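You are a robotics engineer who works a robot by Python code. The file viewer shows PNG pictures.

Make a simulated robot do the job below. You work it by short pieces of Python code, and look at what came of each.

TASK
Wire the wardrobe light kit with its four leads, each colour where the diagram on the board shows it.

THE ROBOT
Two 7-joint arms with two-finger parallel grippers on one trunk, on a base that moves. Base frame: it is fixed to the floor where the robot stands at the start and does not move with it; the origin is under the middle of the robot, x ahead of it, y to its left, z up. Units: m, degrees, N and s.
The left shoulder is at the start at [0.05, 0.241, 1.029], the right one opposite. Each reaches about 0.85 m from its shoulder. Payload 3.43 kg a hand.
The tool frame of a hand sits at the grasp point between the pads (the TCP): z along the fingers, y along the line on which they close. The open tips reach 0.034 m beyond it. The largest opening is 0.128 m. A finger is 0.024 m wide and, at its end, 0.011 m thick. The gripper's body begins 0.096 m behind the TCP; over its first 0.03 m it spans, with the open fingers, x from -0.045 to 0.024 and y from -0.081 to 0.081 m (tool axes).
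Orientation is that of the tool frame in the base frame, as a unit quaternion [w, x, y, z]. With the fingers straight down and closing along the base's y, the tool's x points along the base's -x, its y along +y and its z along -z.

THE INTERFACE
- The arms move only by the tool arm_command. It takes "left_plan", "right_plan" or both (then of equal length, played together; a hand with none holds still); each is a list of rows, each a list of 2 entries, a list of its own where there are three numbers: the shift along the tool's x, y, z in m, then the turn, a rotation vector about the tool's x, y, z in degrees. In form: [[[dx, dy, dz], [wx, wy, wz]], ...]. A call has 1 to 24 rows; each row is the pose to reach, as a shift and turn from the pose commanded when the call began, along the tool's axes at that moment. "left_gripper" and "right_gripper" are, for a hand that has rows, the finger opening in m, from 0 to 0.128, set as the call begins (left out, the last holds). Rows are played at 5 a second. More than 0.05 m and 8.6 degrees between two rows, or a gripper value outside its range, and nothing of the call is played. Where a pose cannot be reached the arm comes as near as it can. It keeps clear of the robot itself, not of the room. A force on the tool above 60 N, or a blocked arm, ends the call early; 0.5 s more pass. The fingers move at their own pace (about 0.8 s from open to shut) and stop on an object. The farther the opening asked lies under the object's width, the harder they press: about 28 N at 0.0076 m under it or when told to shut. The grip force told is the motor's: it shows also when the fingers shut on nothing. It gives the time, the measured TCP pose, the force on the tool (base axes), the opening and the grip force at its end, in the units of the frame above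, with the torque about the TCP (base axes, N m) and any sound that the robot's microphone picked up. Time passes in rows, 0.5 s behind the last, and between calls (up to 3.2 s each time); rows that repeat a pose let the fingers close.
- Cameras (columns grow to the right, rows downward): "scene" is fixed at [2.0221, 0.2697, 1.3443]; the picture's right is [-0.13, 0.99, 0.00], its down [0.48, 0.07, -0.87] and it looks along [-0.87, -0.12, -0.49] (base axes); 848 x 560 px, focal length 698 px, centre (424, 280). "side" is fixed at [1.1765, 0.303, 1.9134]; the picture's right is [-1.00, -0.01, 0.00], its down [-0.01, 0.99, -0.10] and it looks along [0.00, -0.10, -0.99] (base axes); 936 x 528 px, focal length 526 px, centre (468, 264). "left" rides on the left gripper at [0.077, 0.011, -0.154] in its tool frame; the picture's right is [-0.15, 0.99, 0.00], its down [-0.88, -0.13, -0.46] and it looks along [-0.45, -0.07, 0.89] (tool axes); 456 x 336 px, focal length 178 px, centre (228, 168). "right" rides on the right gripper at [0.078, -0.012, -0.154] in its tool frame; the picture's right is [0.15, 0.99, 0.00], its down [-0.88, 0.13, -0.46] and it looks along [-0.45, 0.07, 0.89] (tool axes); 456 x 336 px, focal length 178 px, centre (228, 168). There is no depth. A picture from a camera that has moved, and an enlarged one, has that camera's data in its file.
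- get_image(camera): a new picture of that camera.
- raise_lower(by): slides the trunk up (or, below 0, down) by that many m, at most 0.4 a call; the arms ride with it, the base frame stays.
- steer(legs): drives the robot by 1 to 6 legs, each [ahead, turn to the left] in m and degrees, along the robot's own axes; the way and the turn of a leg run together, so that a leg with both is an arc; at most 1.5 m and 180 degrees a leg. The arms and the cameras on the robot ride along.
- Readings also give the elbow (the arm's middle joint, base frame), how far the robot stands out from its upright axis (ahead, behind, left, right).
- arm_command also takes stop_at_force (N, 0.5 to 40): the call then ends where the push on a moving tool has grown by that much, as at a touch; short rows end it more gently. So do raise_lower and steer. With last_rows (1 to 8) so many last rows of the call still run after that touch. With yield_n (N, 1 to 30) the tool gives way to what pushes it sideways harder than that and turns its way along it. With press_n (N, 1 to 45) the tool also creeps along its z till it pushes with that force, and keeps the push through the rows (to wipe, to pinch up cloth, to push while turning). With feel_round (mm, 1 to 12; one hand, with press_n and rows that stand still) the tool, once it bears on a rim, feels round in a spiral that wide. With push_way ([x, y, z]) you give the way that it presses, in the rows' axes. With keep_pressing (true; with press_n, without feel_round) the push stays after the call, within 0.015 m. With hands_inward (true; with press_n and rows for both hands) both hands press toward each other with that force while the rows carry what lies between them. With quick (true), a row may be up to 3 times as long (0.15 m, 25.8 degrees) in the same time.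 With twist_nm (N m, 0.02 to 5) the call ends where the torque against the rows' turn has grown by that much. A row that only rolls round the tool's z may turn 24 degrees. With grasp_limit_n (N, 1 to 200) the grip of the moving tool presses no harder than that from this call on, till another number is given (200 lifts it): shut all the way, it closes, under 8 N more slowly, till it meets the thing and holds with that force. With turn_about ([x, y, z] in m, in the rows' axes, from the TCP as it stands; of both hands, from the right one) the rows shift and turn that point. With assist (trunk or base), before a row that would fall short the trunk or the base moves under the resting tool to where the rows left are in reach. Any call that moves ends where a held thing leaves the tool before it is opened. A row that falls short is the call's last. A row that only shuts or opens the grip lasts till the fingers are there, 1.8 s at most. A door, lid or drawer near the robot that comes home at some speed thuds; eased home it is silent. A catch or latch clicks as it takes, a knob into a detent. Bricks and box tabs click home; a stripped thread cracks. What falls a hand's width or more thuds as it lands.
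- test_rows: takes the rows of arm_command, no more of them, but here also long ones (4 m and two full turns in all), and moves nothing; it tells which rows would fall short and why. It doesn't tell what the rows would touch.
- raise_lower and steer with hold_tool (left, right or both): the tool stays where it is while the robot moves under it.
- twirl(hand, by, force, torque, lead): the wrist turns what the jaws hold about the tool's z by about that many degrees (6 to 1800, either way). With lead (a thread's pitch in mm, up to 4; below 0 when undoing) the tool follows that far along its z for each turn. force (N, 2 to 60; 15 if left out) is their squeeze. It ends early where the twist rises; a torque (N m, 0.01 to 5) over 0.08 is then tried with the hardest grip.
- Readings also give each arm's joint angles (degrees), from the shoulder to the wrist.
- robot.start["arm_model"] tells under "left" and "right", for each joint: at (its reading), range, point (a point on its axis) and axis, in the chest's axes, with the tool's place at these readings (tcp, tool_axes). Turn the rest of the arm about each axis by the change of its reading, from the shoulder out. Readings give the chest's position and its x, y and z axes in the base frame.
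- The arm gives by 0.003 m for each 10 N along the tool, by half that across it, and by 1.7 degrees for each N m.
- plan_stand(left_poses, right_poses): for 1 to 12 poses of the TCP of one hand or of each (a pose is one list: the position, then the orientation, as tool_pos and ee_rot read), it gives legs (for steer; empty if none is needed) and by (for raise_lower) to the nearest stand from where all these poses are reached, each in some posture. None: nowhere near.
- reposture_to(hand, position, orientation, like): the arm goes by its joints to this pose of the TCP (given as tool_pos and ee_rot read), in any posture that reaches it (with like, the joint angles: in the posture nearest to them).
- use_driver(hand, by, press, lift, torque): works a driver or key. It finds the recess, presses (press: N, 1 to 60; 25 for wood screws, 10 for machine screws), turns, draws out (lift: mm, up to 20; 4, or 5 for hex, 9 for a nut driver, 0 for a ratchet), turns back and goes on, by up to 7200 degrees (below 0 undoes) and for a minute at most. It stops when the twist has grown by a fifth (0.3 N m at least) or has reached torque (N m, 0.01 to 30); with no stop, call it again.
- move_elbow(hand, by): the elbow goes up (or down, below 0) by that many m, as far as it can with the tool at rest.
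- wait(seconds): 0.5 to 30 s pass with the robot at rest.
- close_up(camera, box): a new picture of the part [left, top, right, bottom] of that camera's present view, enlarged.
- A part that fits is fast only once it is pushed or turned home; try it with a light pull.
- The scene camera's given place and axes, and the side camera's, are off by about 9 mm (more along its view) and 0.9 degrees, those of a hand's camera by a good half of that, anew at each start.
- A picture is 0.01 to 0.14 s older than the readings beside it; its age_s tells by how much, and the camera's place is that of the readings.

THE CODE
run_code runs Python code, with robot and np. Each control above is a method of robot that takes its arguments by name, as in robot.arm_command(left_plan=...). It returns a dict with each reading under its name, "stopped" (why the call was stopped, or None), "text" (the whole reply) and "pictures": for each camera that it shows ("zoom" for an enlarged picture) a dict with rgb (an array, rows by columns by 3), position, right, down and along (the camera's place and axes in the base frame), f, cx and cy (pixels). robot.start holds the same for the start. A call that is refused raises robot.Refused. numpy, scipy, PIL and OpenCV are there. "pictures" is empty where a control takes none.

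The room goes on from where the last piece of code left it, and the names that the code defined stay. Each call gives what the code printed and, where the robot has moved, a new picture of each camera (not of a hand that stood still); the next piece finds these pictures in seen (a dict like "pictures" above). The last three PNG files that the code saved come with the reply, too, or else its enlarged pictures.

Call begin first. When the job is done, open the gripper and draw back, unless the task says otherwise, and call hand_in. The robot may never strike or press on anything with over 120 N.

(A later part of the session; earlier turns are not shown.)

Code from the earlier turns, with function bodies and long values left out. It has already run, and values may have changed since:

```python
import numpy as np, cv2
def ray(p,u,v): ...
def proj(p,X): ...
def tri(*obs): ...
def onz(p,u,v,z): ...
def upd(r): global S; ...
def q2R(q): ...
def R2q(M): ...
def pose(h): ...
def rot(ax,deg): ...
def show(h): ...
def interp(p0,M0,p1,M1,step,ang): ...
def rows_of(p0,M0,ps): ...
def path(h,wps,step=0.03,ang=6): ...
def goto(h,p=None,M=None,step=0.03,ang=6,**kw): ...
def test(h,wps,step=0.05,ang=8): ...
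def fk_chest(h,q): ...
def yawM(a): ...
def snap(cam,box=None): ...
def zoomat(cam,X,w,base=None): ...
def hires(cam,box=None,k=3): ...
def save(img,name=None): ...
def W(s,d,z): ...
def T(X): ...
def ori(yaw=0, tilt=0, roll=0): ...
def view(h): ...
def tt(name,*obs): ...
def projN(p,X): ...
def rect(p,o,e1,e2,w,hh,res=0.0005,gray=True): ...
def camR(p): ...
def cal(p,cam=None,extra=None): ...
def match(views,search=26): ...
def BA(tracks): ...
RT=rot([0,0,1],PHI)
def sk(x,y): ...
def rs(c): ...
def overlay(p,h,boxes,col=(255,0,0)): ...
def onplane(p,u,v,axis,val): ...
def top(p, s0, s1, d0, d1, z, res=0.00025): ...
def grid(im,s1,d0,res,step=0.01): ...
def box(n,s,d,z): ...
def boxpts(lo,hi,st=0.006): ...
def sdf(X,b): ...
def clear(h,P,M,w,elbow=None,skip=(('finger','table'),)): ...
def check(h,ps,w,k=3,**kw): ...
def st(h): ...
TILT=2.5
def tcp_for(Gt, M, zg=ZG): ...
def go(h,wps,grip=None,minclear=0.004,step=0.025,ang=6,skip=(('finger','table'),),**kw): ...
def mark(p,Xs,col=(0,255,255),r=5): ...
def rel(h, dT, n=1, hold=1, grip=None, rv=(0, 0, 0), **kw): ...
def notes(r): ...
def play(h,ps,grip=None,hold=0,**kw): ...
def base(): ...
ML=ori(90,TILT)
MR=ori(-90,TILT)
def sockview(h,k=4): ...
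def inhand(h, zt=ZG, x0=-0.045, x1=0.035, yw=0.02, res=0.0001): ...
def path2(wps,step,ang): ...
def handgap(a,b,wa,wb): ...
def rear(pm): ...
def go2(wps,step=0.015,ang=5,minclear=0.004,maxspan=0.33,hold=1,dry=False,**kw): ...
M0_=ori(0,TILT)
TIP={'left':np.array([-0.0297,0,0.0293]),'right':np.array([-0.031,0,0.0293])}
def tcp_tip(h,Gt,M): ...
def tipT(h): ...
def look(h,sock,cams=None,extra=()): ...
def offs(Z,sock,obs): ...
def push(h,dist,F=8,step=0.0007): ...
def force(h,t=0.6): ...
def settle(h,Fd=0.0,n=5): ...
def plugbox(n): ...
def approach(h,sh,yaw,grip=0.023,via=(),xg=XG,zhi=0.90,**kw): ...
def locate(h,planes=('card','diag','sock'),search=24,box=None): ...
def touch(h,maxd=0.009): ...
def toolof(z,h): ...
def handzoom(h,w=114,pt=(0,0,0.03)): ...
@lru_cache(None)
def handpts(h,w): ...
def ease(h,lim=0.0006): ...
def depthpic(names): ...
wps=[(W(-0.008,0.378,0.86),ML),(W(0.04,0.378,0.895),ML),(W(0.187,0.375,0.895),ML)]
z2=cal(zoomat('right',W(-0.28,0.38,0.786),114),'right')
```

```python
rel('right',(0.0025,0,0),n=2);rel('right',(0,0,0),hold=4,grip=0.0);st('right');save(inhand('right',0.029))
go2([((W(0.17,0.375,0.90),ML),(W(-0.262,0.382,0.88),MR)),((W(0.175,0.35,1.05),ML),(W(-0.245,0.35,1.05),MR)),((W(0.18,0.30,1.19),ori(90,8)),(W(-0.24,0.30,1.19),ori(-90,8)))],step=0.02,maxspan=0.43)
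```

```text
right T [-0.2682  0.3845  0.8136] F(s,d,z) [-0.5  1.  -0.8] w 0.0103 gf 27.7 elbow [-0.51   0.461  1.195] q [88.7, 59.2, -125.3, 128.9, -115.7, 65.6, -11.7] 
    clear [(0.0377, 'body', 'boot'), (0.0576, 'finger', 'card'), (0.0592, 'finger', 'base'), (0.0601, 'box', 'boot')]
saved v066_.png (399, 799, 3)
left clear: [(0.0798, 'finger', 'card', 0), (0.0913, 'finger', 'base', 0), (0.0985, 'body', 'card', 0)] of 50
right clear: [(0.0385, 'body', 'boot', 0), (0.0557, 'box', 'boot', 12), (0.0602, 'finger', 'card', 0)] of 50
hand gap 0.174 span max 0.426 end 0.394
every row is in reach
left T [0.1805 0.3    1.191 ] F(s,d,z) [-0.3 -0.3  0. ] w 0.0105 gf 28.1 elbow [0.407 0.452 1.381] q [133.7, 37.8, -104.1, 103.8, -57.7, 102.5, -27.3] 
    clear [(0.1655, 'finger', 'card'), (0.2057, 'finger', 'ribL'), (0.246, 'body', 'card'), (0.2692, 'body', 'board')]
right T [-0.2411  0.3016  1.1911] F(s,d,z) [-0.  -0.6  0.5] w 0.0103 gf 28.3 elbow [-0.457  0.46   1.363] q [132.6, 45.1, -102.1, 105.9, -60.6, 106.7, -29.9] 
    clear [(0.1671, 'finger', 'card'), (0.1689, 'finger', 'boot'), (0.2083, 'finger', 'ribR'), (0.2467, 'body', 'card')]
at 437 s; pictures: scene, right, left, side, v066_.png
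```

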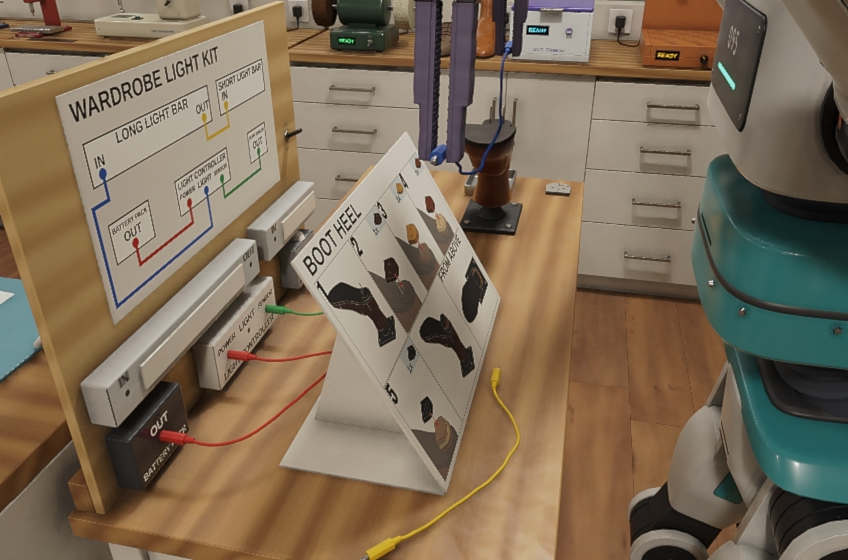

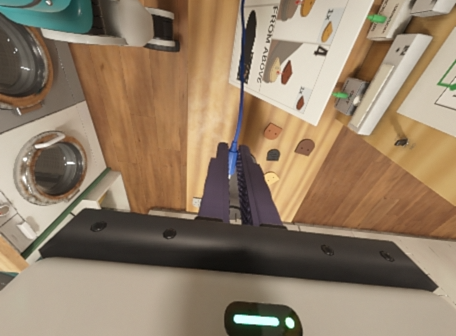

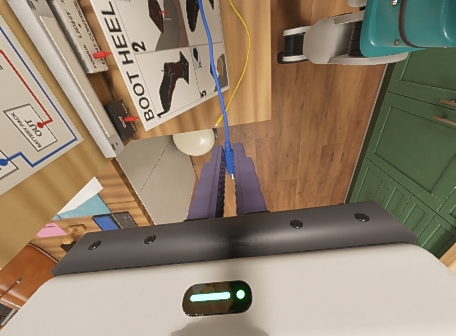

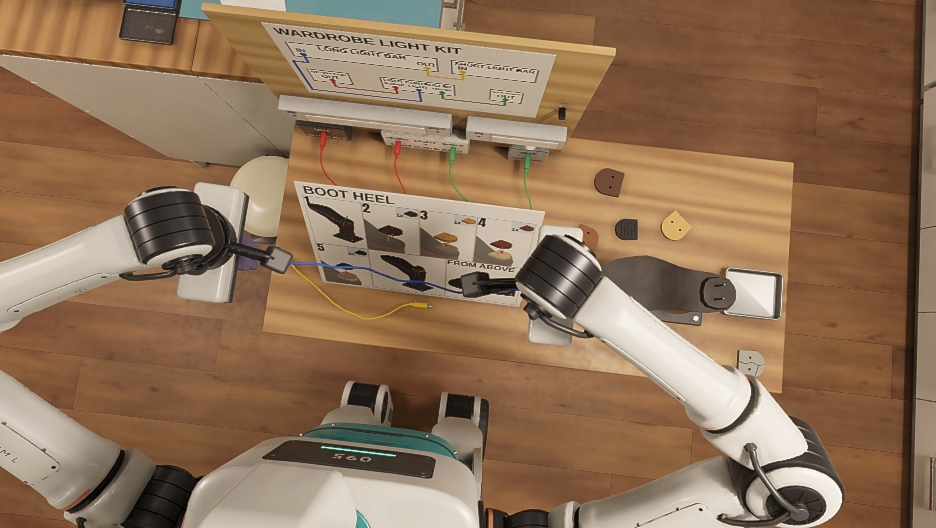

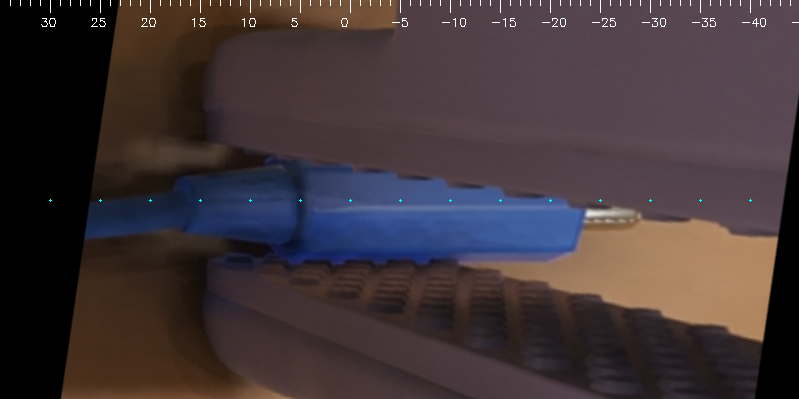

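```python
c,hd=base();r=upd(robot.steer(legs=[[c[1]-0.585,0]]));print(notes(r));base()
go2([((W(0.23,0.075,1.18),ori(90,8)),(W(-0.19,0.075,1.18),ori(-90,8))),((W(0.25,0.068,1.01),ML),(W(-0.155,0.068,1.01),MR))],step=0.02,maxspan=0.41)
go2([((W(0.255,0.066,0.995),ori(50,TILT)),(W(-0.09,0.066,0.995),ori(-50,TILT))),((W(0.247,0.055,0.985),M0_),(W(-0.005,0.055,0.985),M0_)),((W(0.235,0.05,0.96),M0_),(W(-0.002,0.043,0.93),M0_))],step=0.012,ang=5,maxspan=0.40)
```

```text
chest [-0.0096  0.6858  1.2108] heading rel 0.18 trunk [-0.381, 0.02] None
[]
chest [-0.0093  0.5801  1.2083] heading rel 0.18 trunk [-0.38, 0.021] None
left clear: [(0.027, 'body', 'board', 38), (0.0567, 'wrist', 'board', 38), (0.06, 'flange', 'board', 38)] of 39
right clear: [(0.027, 'body', 'board', 38), (0.0567, 'wrist', 'board', 38), (0.0596, 'finger', 'card', 32)] of 39
hand gap 0.174 span max 0.396 end 0.374
every row is in reach
left T [0.25   0.0708 1.0118] F(s,d,z) [-0.2  0.5  0.4] w 0.0105 gf 27.5 elbow [0.428 0.304 1.287] q [110.6, 42.0, -113.5, 88.8, -76.7, 82.4, -47.3] 
    clear [(0.0307, 'body', 'board'), (0.0621, 'wrist', 'board'), (0.0642, 'flange', 'board'), (0.0651, 'finger', 'longbar')]
right T [-0.1532  0.0709  1.0107] F(s,d,z) [-0.1 -1.   0.1] w 0.0103 gf 28.0 elbow [-0.373  0.262  1.295] q [109.1, 26.8, -111.5, 85.7, -73.3, 81.0, -35.6] 
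    clear [(0.0298, 'body', 'board'), (0.0583, 'finger', 'card'), (0.0597, 'wrist', 'board'), (0.0609, 'body', 'card')]
left clear: [(0.0252, 'body', 'board', 7), (0.0325, 'finger', 'diffL', 38), (0.0365, 'finger', 'longbar', 38)] of 39
right clear: [(0.0248, 'body', 'board', 6), (0.0256, 'finger', 'diffL', 38), (0.0275, 'cam', 'card', 38)] of 39
hand gap 0.097 span max 0.367 end 0.239
every row is in reach
left T [0.2362 0.0508 0.9616] F(s,d,z) [ 0.7  0.5 -0.7] w 0.0105 gf 27.9 elbow [0.423 0.292 1.253] q [102.0, 40.6, -110.2, 85.9, -81.8, 76.7, -137.3] 
    clear [(0.0333, 'finger', 'diffL'), (0.0373, 'finger', 'longbar'), (0.0394, 'box', 'board'), (0.0439, 'wrist', 'board')]
right T [-0.0039  0.0424  0.9304] F(s,d,z) [-0.8  0.7  0.2] w 0.0103 gf 28.1 elbow [-0.244  0.222  1.22 ] q [93.3, 2.4, -104.6, 62.2, -82.3, 77.8, -121.0] 
    clear [(0.0251, 'finger', 'diffL'), (0.0287, 'cam', 'card'), (0.029, 'finger', 'longbar'), (0.0303, 'box', 'board')]
at 449 s; pictures: scene, right, left, side
```

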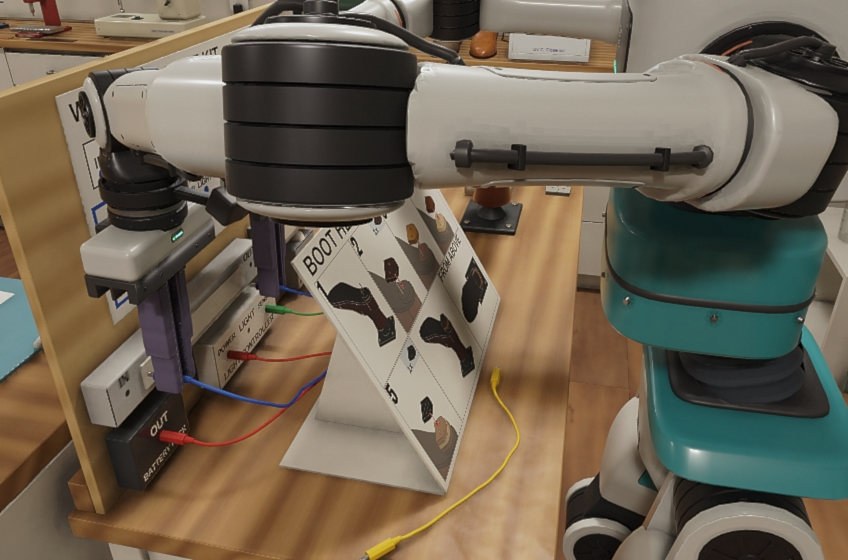

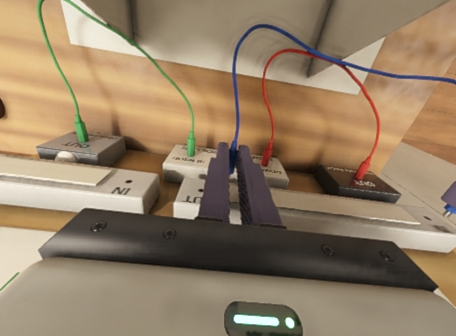

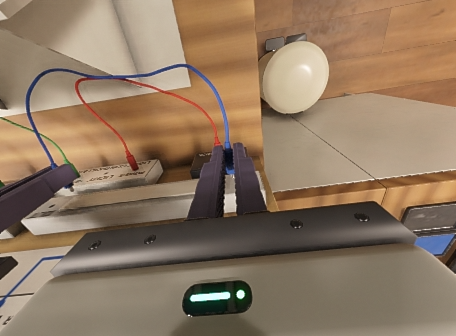

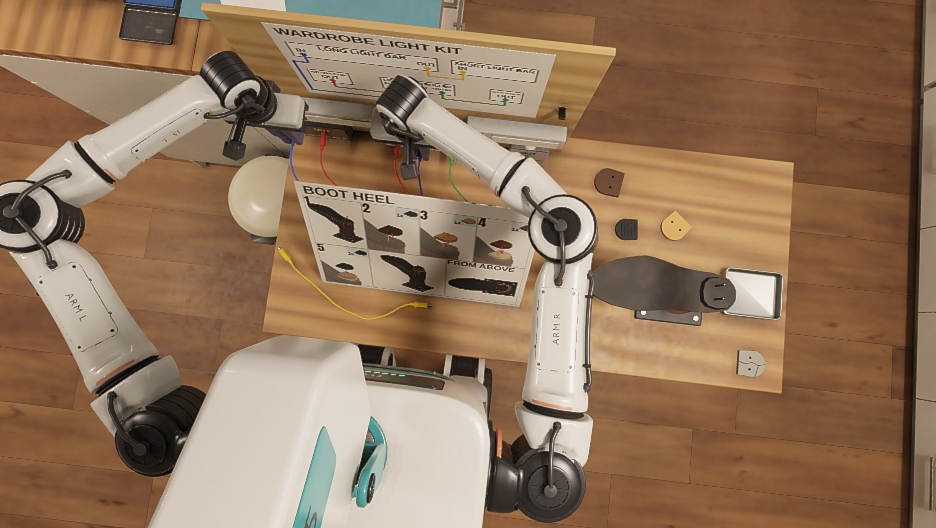

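```python
TIP['right']=np.array([-0.030,0,0.0305]);TIP['left']=np.array([-0.030,0,0.0305])
wps=[(W(-0.002,0.038,0.915),M0_),(tcp_tip('right',(-0.0021,0.005,0.830),M0_),M0_)]
test('right',wps)
go('right',wps,step=0.005,hold=2,stop_at_force=4)
Z=look('right','light')
```

```text
every row is in reach
right clear: [(0.0108, 'cam', 'card', 8), (0.0178, 'box', 'longbar', 9), (0.0213, 'finger', 'diffL', 2)] of 10
right T [-0.0012  0.0356  0.8593] F(s,d,z) [ 0.5 -0.   0.3] w 0.0103 gf 27.8 elbow [-0.229  0.225  1.182] q [85.6, -0.6, -108.2, 55.6, -85.8, 71.1, -123.2] 
    clear [(0.011, 'cam', 'card'), (0.0181, 'box', 'longbar'), (0.0215, 'finger', 'diffL'), (0.022, 'finger', 'ctrl')]
right socket px [362.5 313.5] tip px [377.8 282.3]
left socket px [376.3 294.5] tip px [368.1 272.1]
scene socket px [169.  225.3] tip px [193.1 230.8]
saved v067_.png (980, 1320, 3)
tip [-0.0012  0.0042  0.8303] socket [-0.0022  0.      0.83  ]
at 453 s; pictures: scene, right, side, v067_.png
```

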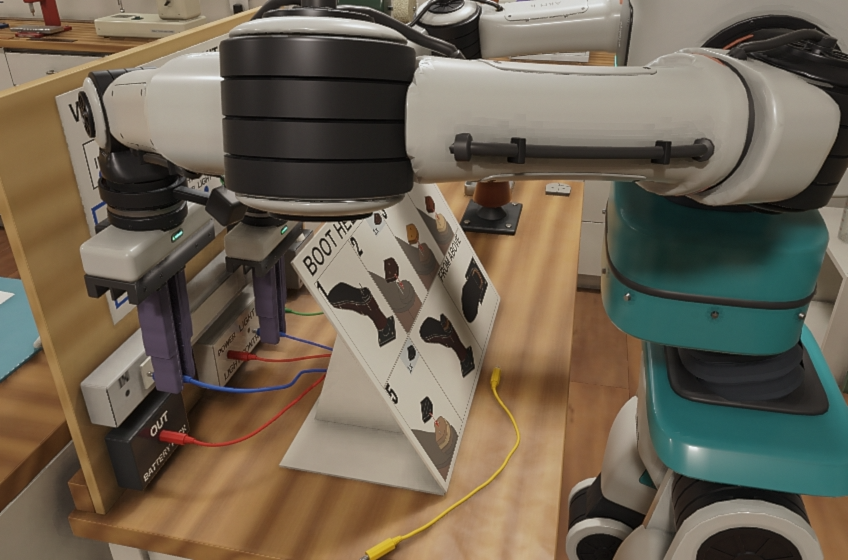

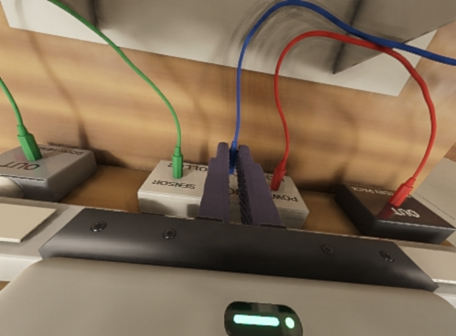

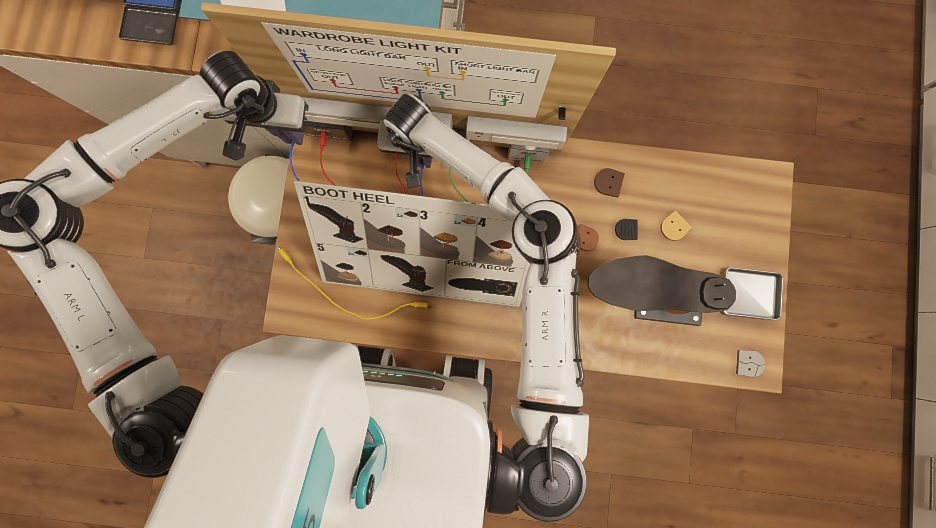

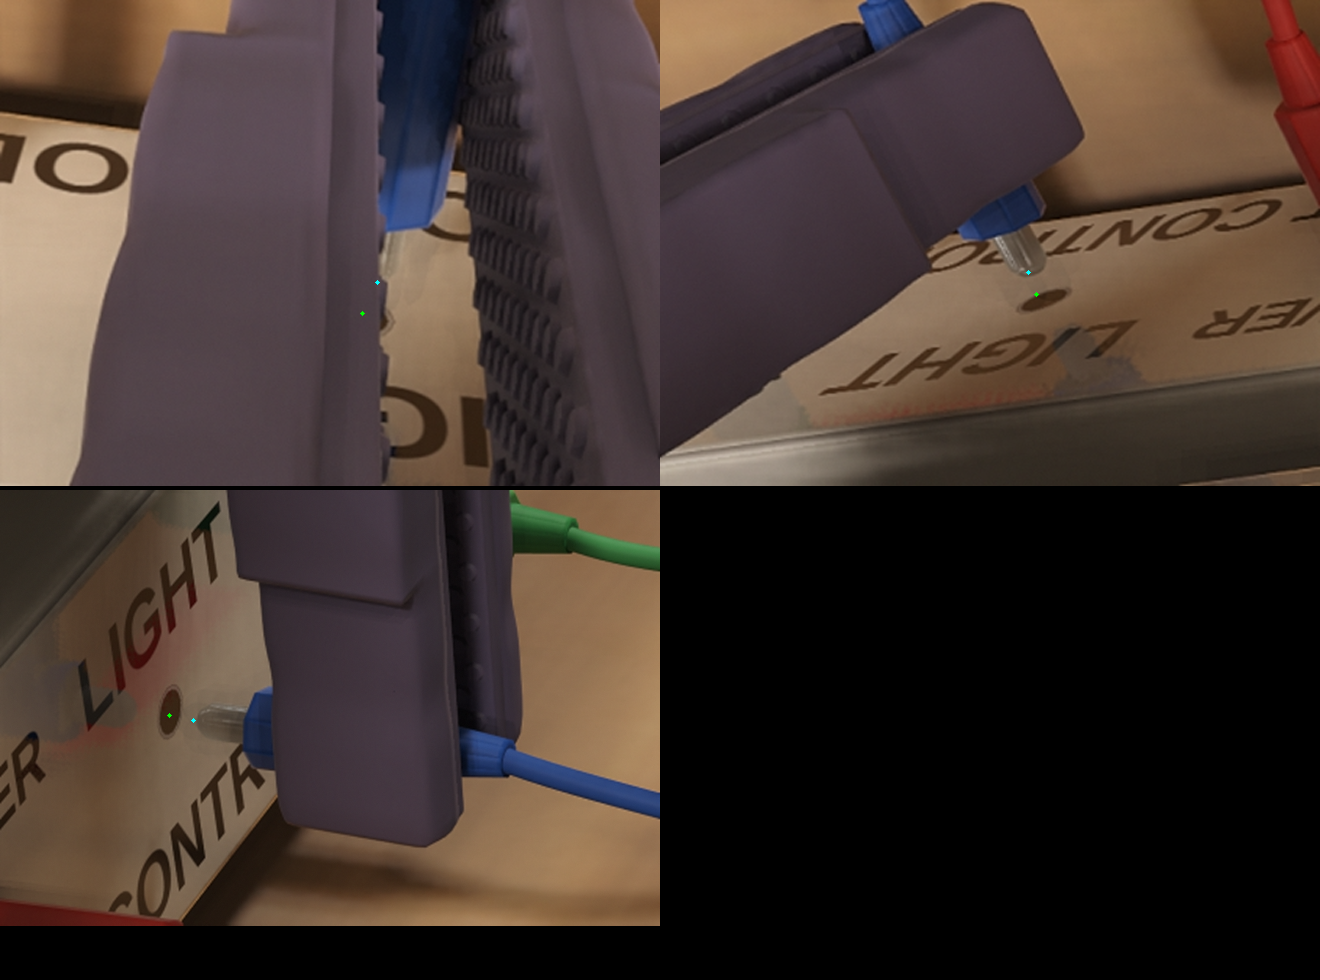

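```python
o=offs(Z,'light',{'right':((358,320),(368,268)),'left':((385,300),(370,269)),'scene':((170,222),(202,229))})
rel('right',(-o[0],0.0015-o[1],-o[2]),n=2,hold=2)
Z=look('right','light')
```

```text
offset mm (s,d,z) [ 0.1595  5.6025 -0.5722] res px [-0.5  3.8  1.  -1.   4.3  1.7]
right socket px [368.3 303.1] tip px [371.6 293.7]
left socket px [374.2 286.9] tip px [370.5 280.4]
scene socket px [176.4 227.6] tip px [184.2 228.2]
saved v068_.png (980, 1320, 3)
tip [-0.002   0.0013  0.8302] socket [-0.0022  0.      0.83  ]
at 454 s; pictures: scene, right, side, v068_.png
```

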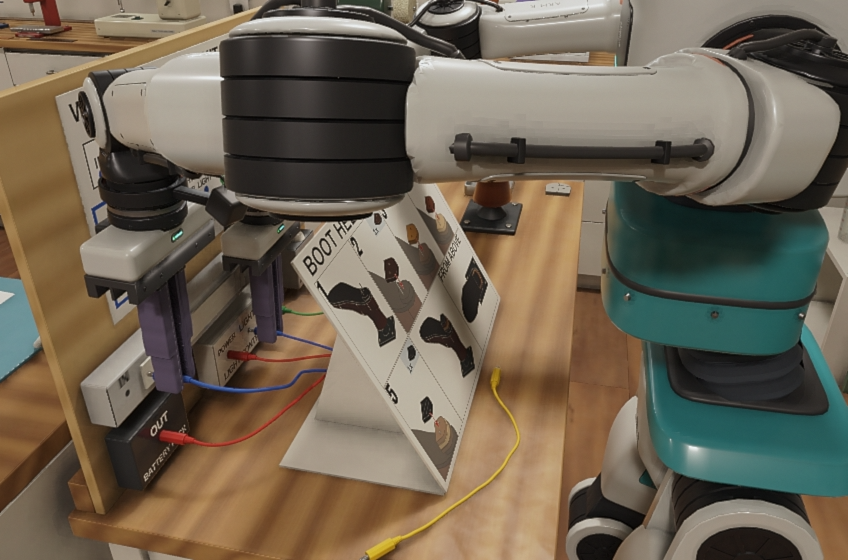

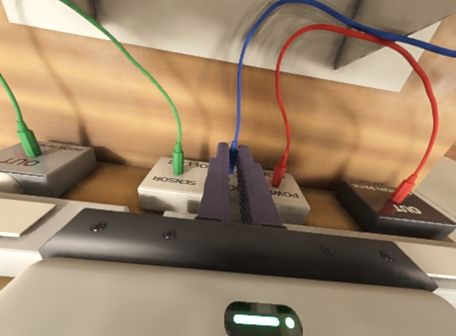

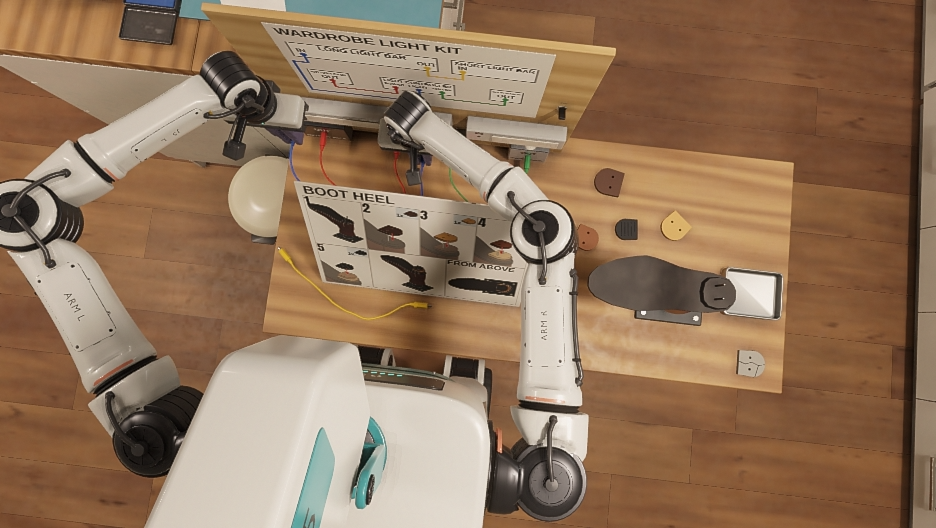

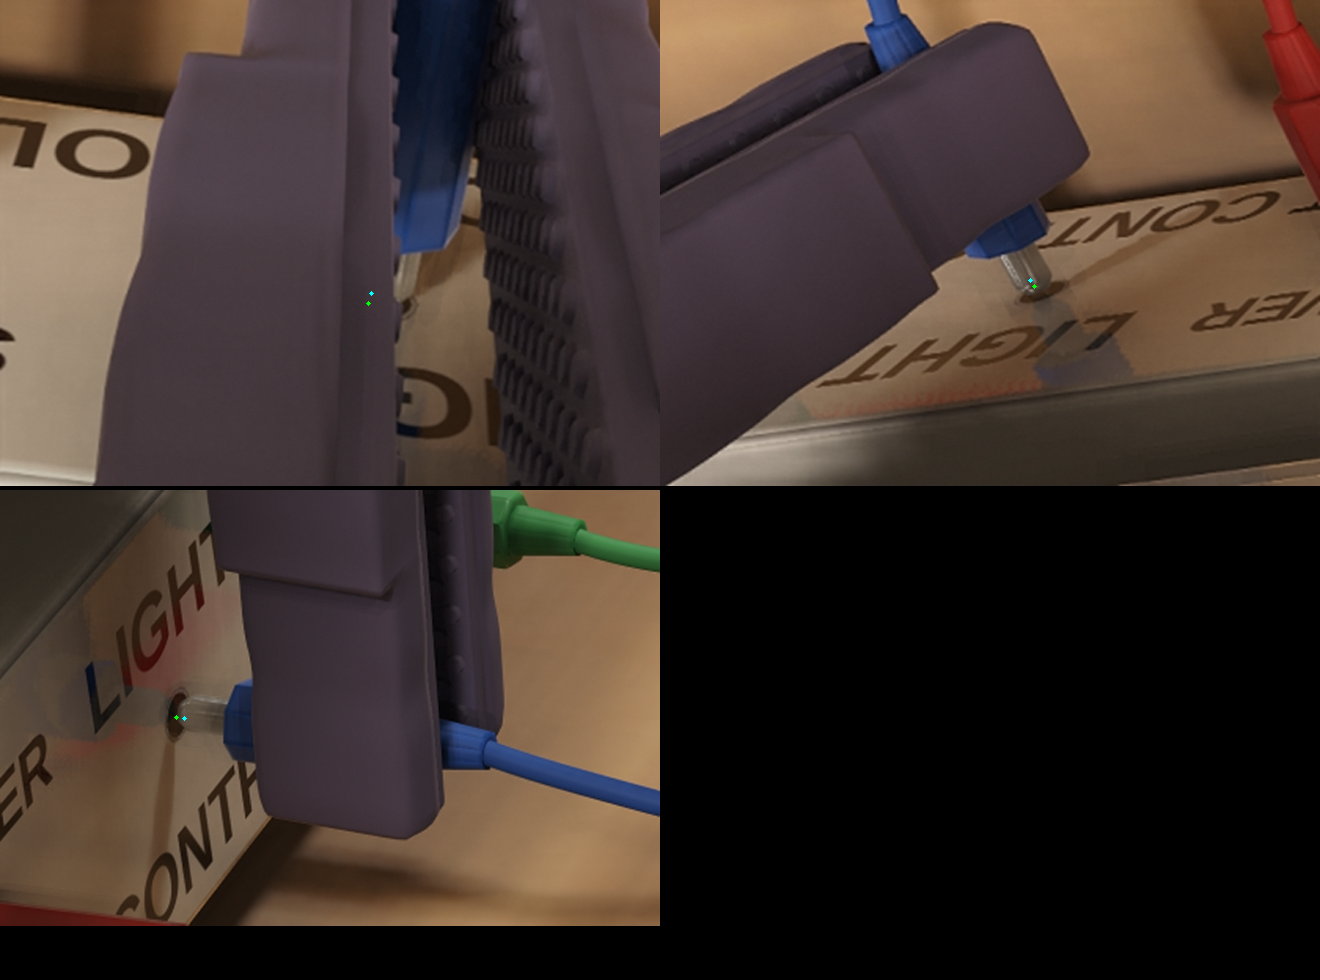

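```python
def insert(h,stages=(0.004,0.004,0.004,0.0025,0.0015)):
    snapd=False
    for i,dd in enumerate(stages):
        r=push(h,dd,5 if i==0 else 9,step=0.0006);F=ease(h);snapd|='snap' in r['text']
        if i==0 and (r['stopped'] or F[1]>5.5): print('blocked at the mouth?');return False
        if snapd and F[1]>11: break
        if F[1]>16: break
    print('snap',snapd);return snapd
rel('right',(0,0,-0.0003),hold=0)
insert('right');st('right')
Z=look('right','light')
```

```text
[] tip [ -1.4759  -2.3652 829.8959] F [-0.8  3.6  0. ] tq [ 0.06  0.04 -0.03] w 0.0103
  F [-1.   3.1 -0.4]
[] tip [ -1.1561  -3.8315 831.1778] F [-1.2  6.6 -0.4] tq [ 0.13  0.01 -0.07] w 0.0103
  F [-1.9  6.1  0.5]
[] tip [ -1.9635  -6.0595 830.0067] F [-3.8 11.   2.1] tq [ 0.27  0.1  -0.08] w 0.0103
  F [-3.3 10.8  1.3]
['heard: snap']
['heard: snap'] tip [ -1.6352  -7.6708 830.2313] F [-1.   8.9  0.6] tq [ 0.21  0.03 -0.04] w 0.0103
  F [-1.   8.9  0.8]
[] tip [ -1.1337 -10.0696 829.7553] F [-1.7 11.4  1.3] tq [ 0.25  0.07 -0.04] w 0.0103
  F [-1.  10.3  0.7]
snap True
right T [-0.0011  0.0209  0.8593] F(s,d,z) [-1.  10.3  0.7] w 0.0103 gf 27.7 elbow [-0.212  0.227  1.176] q [84.3, -3.5, -107.2, 47.2, -84.2, 72.8, -128.9] 
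    clear [(0.0062, 'finger', 'diffL'), (0.0078, 'finger', 'ctrl'), (0.0079, 'box', 'board'), (0.0099, 'finger', 'longbar')]
right socket px [372.5 256.1] tip px [367.9 340.5]
left socket px [353.5 257. ] tip px [390.5 307.8]
scene socket px [215.2 230. ] tip px [147.  226.9]
saved v069_.png (980, 1320, 3)
tip [-0.0011 -0.0101  0.8298] socket [-0.0022  0.      0.83  ]
at 467 s; pictures: scene, right, side, v069_.png
```

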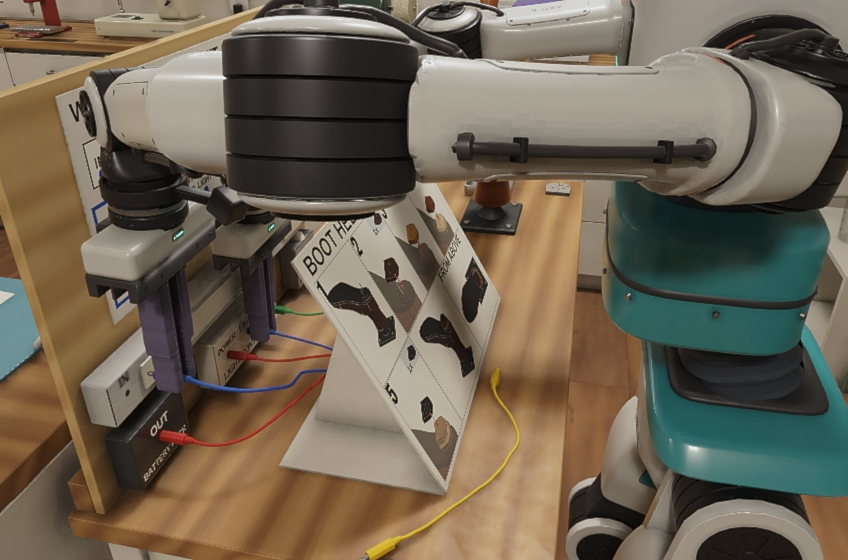

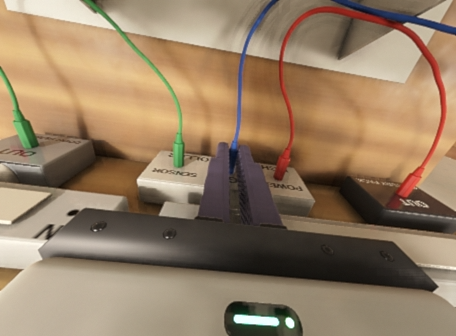

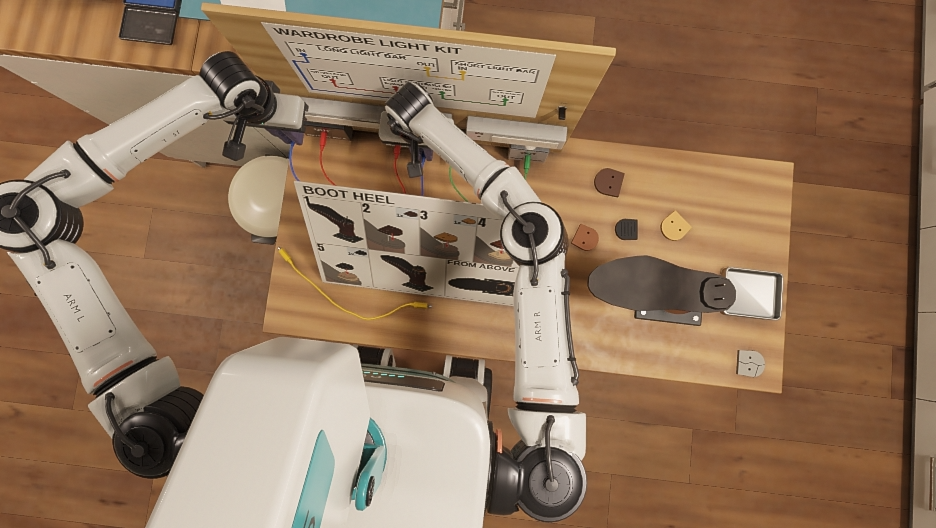

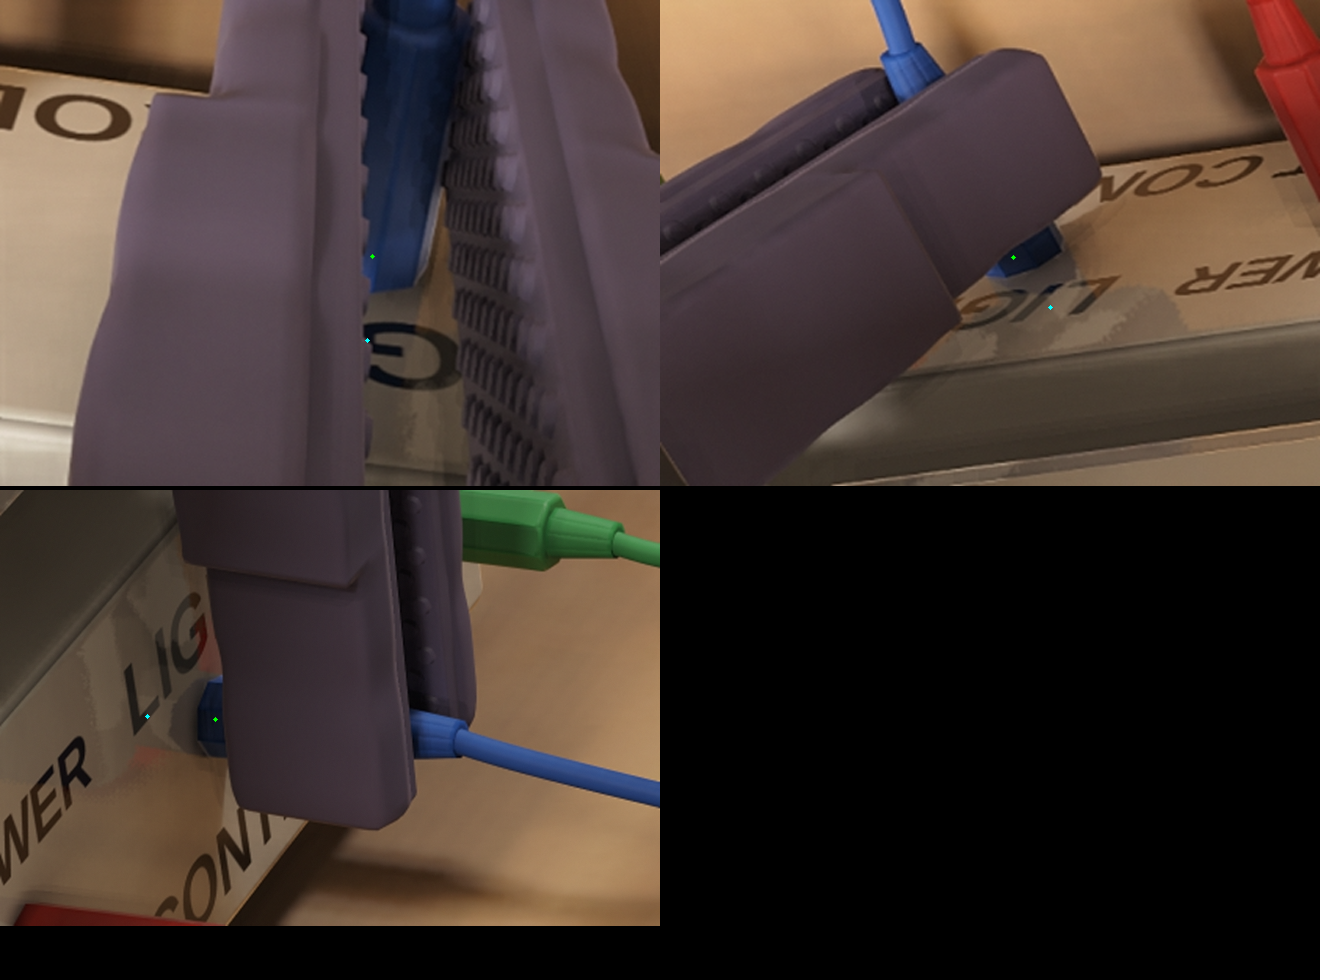

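```python
push('right',0.001,5,step=0.0005)
settle('right',-1.5,6);settle('right',2.0,3)
rel('right',(0,0,0),hold=3,grip=0.021)
go('right',[(pose('right')[0]+RT@np.array([0,0.004,0.02]),M0_),(W(-0.002,0.035,0.93),M0_),(W(0.02,0.06,1.0),M0_)],step=0.012)
plugbox('light')
go('left',[(tcp_tip('left',(0.2469,0.012,0.918),M0_),M0_),(tcp_tip('left',(0.2469,0.005,0.9148),M0_),M0_)],step=0.005,hold=2,stop_at_force=4)
Z=look('left','longIN')
```

```text
[] tip [ -1.0693 -10.1594 829.8561] F [-1.6 14.2  2.2] tq [ 0.28  0.05 -0.02] w 0.0103
  F [-2.  13.5  2. ] tip [ -1.2 -10.2 829.9]
  F [-0.8 10.3  1.6] tip [ -1.2 -10.1 829.8]
  F [ 0.4  5.2 -2.1] tip [ -1.2 -10.1 829.9]
  F [ 0.1  2.5 -0.4] tip [ -1.1 -10.1 829.9]
  F [ 3.4  0.4 -2.4] tip [ -1.2 -10.1 829.9]
  F [ 1.1  0.6 -2.9] tip [ -1.2 -10.2 830. ]
  F [ 1.  -2.5 -1.3] tip [ -1.3 -10.2 830. ]
  F [-0.3  0.1 -0.1] tip [ -1.2 -10.1 829.9]
  F [ 0.8 -0.1  0.2] tip [ -1.2 -10.1 829.9]
right clear: [(0.0077, 'finger', 'diffL', 0), (0.0086, 'finger', 'ctrl', 0), (0.0107, 'box', 'board', 0)] of 20
right T [0.0187 0.0612 0.9997] F(s,d,z) [-0.4 -1.   0.2] w 0.0206 gf 0.1 elbow [-0.24   0.228  1.255] q [99.3, 1.8, -100.4, 65.8, -79.5, 83.3, -117.1] 
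    clear [(0.0497, 'box', 'board'), (0.0539, 'finger', 'longbar'), (0.0561, 'finger', 'diffL'), (0.0573, 'wrist', 'board')]
left clear: [(0.0199, 'finger', 'diffL', 3), (0.0228, 'finger', 'longbar', 3), (0.0246, 'box', 'board', 3)] of 4
left T [0.2458 0.0351 0.9435] F(s,d,z) [ 0.4  0.4 -0.9] w 0.0105 gf 28.0 elbow [0.413 0.287 1.245] q [98.9, 39.2, -110.3, 80.5, -81.9, 75.2, -140.5] 
    clear [(0.0186, 'finger', 'diffL'), (0.0219, 'finger', 'longbar'), (0.0224, 'box', 'board'), (0.0252, 'wrist', 'board')]
left socket px [357.5 312.6] tip px [342.7 276.8]
right socket px [371.  294.1] tip px [376.1 266.4]
scene socket px [132.2 227.1] tip px [174.6 232.4]
saved v070_.png (980, 1320, 3)
tip [0.2459 0.0041 0.914 ] socket [0.2469 0.     0.9148]
at 485 s; pictures: scene, right, left, side, v070_.png
```

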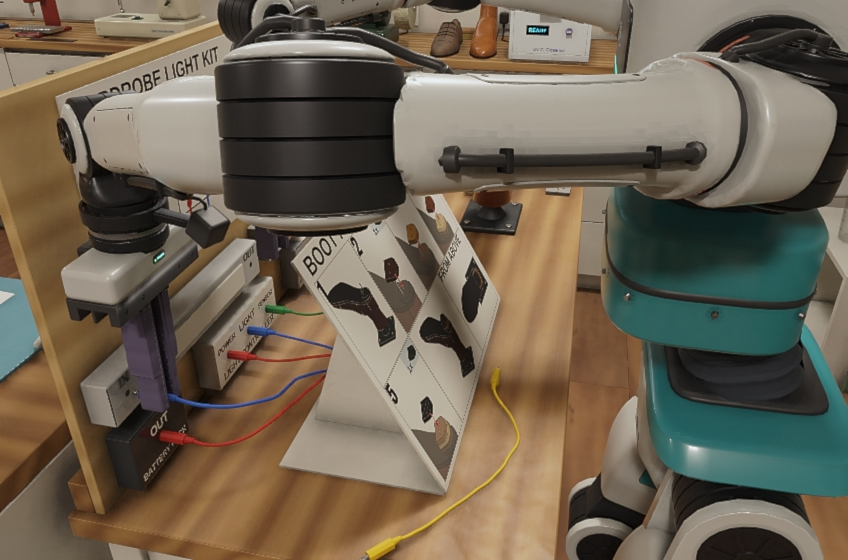

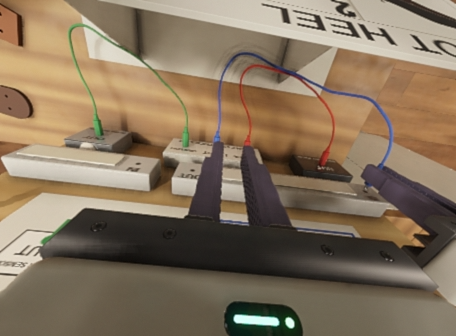

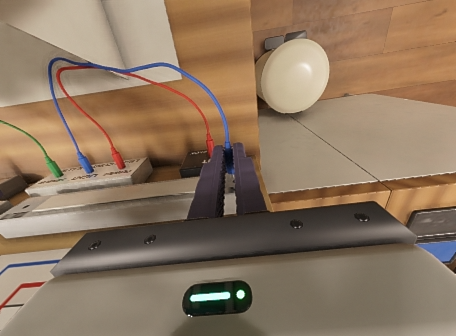

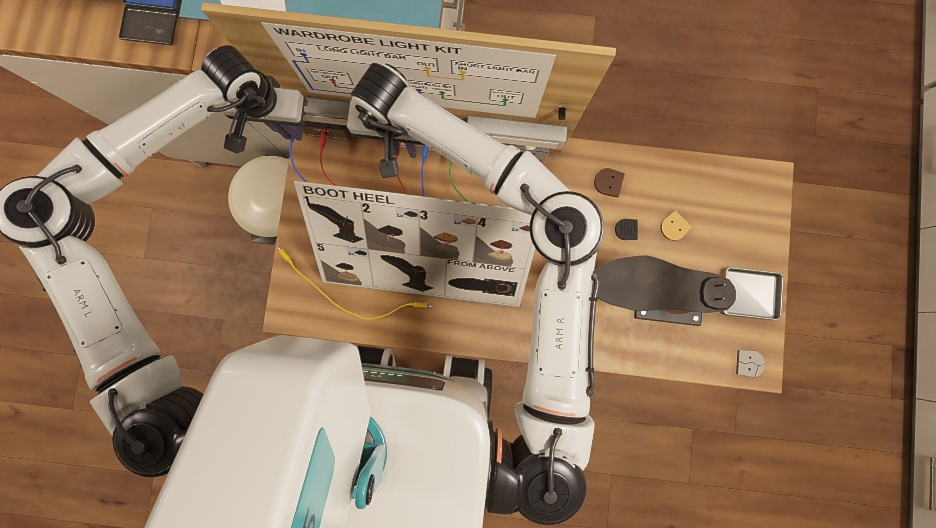

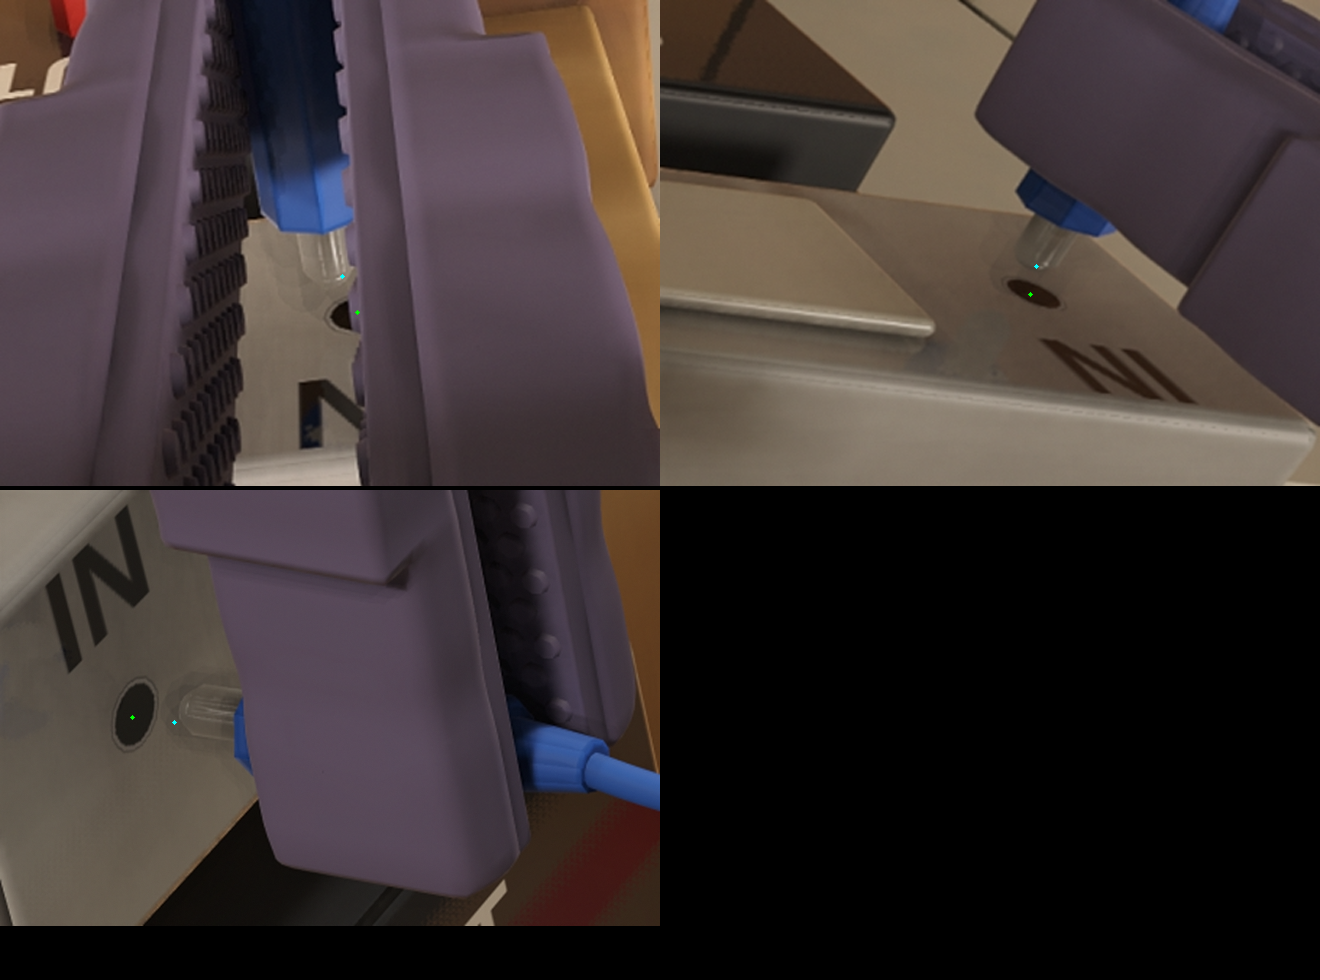

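```python
o=offs(Z,'longIN',{'left':((361,315),(329,275)),'right':((374,293),(374,262)),'scene':((134,224),(187,217))})
rel('left',(-o[0],0.0018-o[1],-o[2]),n=2,hold=2)
Z=look('left','longIN')
```

```text
offset mm (s,d,z) [-2.5393  4.8011 -0.3097] res px [ 1.8  2.7 -0.4 -0.   2.9  0.9]
left socket px [349.7 301.1] tip px [351.9 289.2]
right socket px [367.  284.2] tip px [379.2 277. ]
scene socket px [147.6 229.4] tip px [159.  230.1]
saved v071_.png (980, 1320, 3)
tip [0.2474 0.0017 0.9153] socket [0.2469 0.     0.9148]
at 486 s; pictures: scene, side, v071_.png
```

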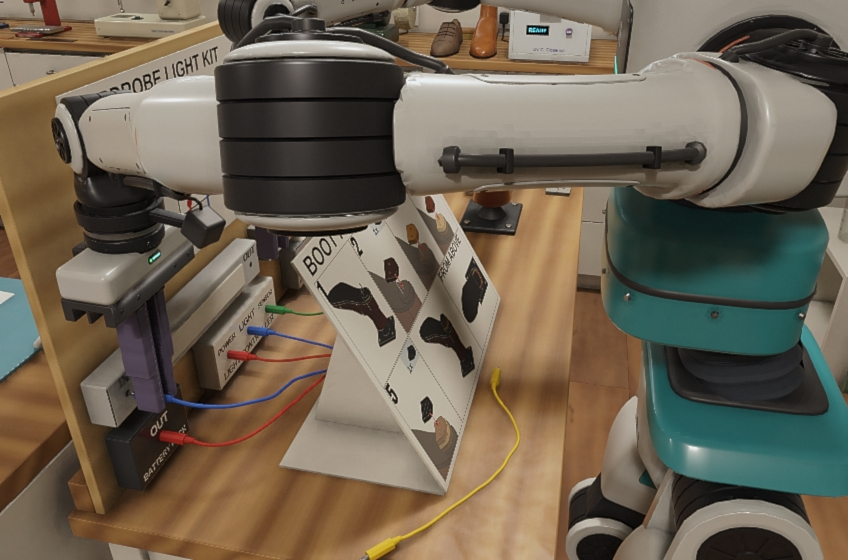

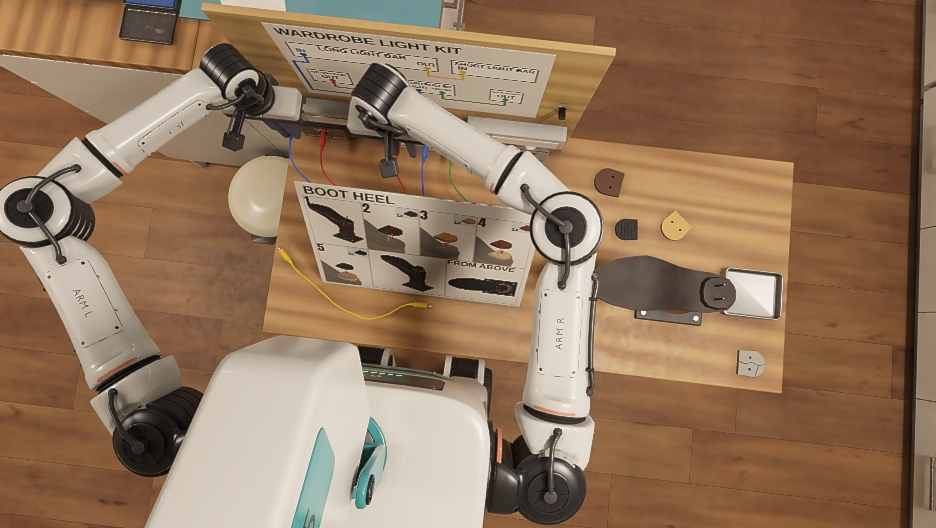

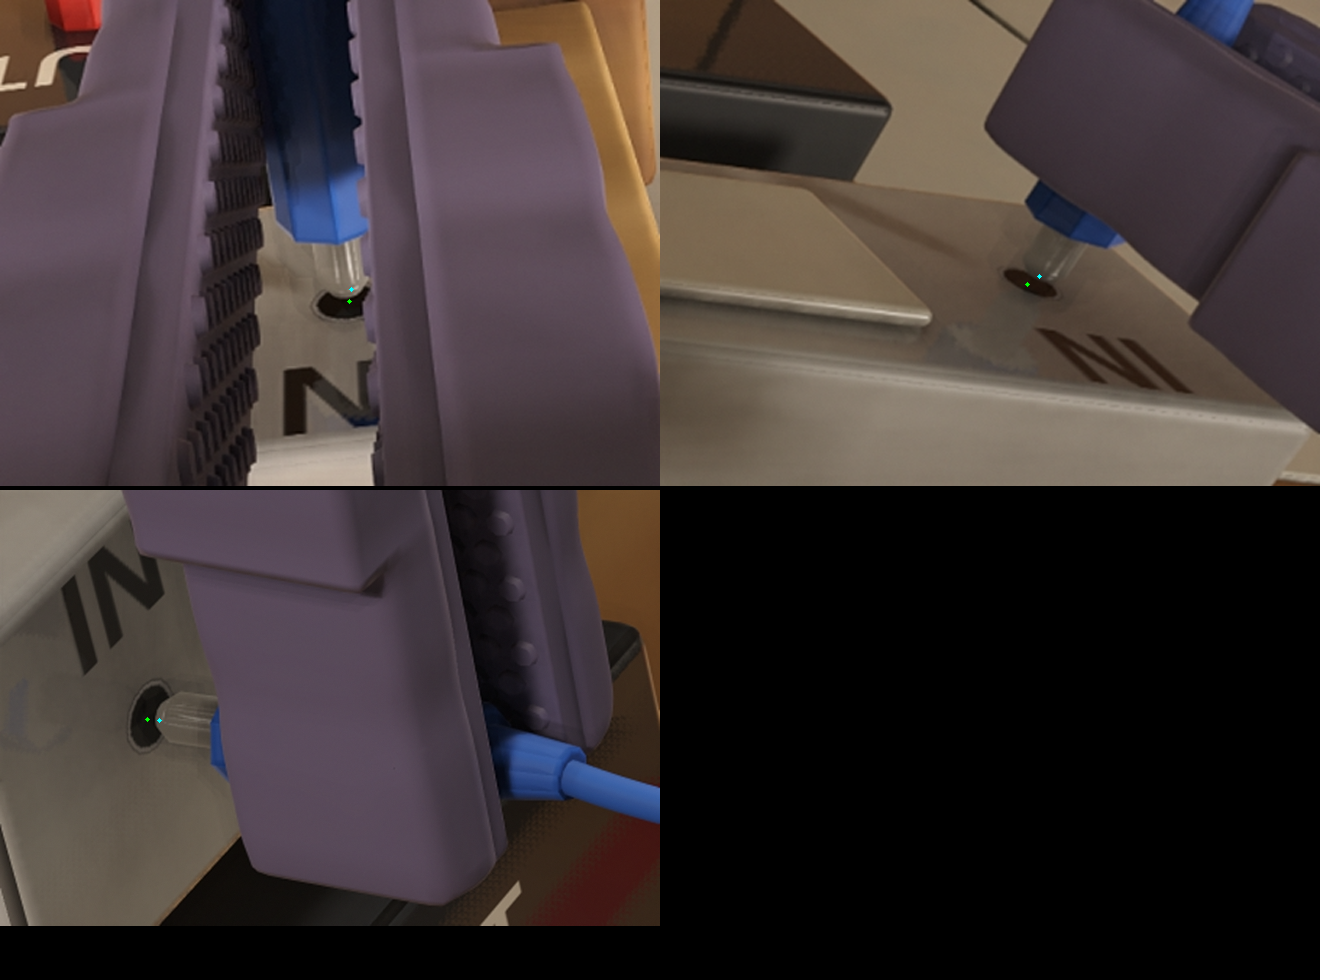

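```python
rel('left',(0,0,-0.0002),hold=0)
insert('left',(0.0045,0.004,0.004,0.0025,0.0015,0.001));st('left')
Z=look('left','longIN')
```

```text
[] tip [247.8926  -2.2091 915.3389] F [-1.1  3.3 -0.3] tq [ 0.09 -0.   -0.01] w 0.0105
  F [-0.4  3.3  0.1]
[] tip [247.7131  -3.687  913.8757] F [-0.3  7.   1. ] tq [0.16 0.02 0.01] w 0.0105
  F [-0.1  6.9  1.4]
[] tip [249.2542  -5.3637 914.2815] F [ 0.  11.7  0.9] tq [0.32 0.   0.01] w 0.0105
  F [-0.5 11.3  0.1]
['heard: snap']
['heard: snap'] tip [248.7441  -8.5928 913.8598] F [-1.5  8.6 -1. ] tq [ 0.24  0.07 -0.02] w 0.0105
  F [-0.9  7.5 -0.4]
[] tip [249.4077  -9.0992 914.0267] F [-2.  12.  -0.1] tq [ 0.33  0.05 -0.04] w 0.0105
  F [-1.6 11.5 -0.5]
snap True
left T [0.2493 0.0216 0.9438] F(s,d,z) [-1.7 11.7 -0.7] w 0.0105 gf 27.4 elbow [0.402 0.273 1.242] q [97.8, 36.7, -109.6, 74.6, -80.6, 76.5, -144.2] 
    clear [(0.0079, 'box', 'board'), (0.0088, 'finger', 'longbar'), (0.0093, 'wrist', 'board'), (0.0097, 'finger', 'diffL')]
left socket px [332.9 262.1] tip px [368.9 331.2]
right socket px [383.2 255.8] tip px [362.4 304.8]
scene socket px [198.2 226.1] tip px [107.9 234.5]
saved v072_.png (980, 1320, 3)
tip [ 0.2494 -0.0091  0.914 ] socket [0.2469 0.     0.9148]
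at 498 s; pictures: scene, left, side, v072_.png
```

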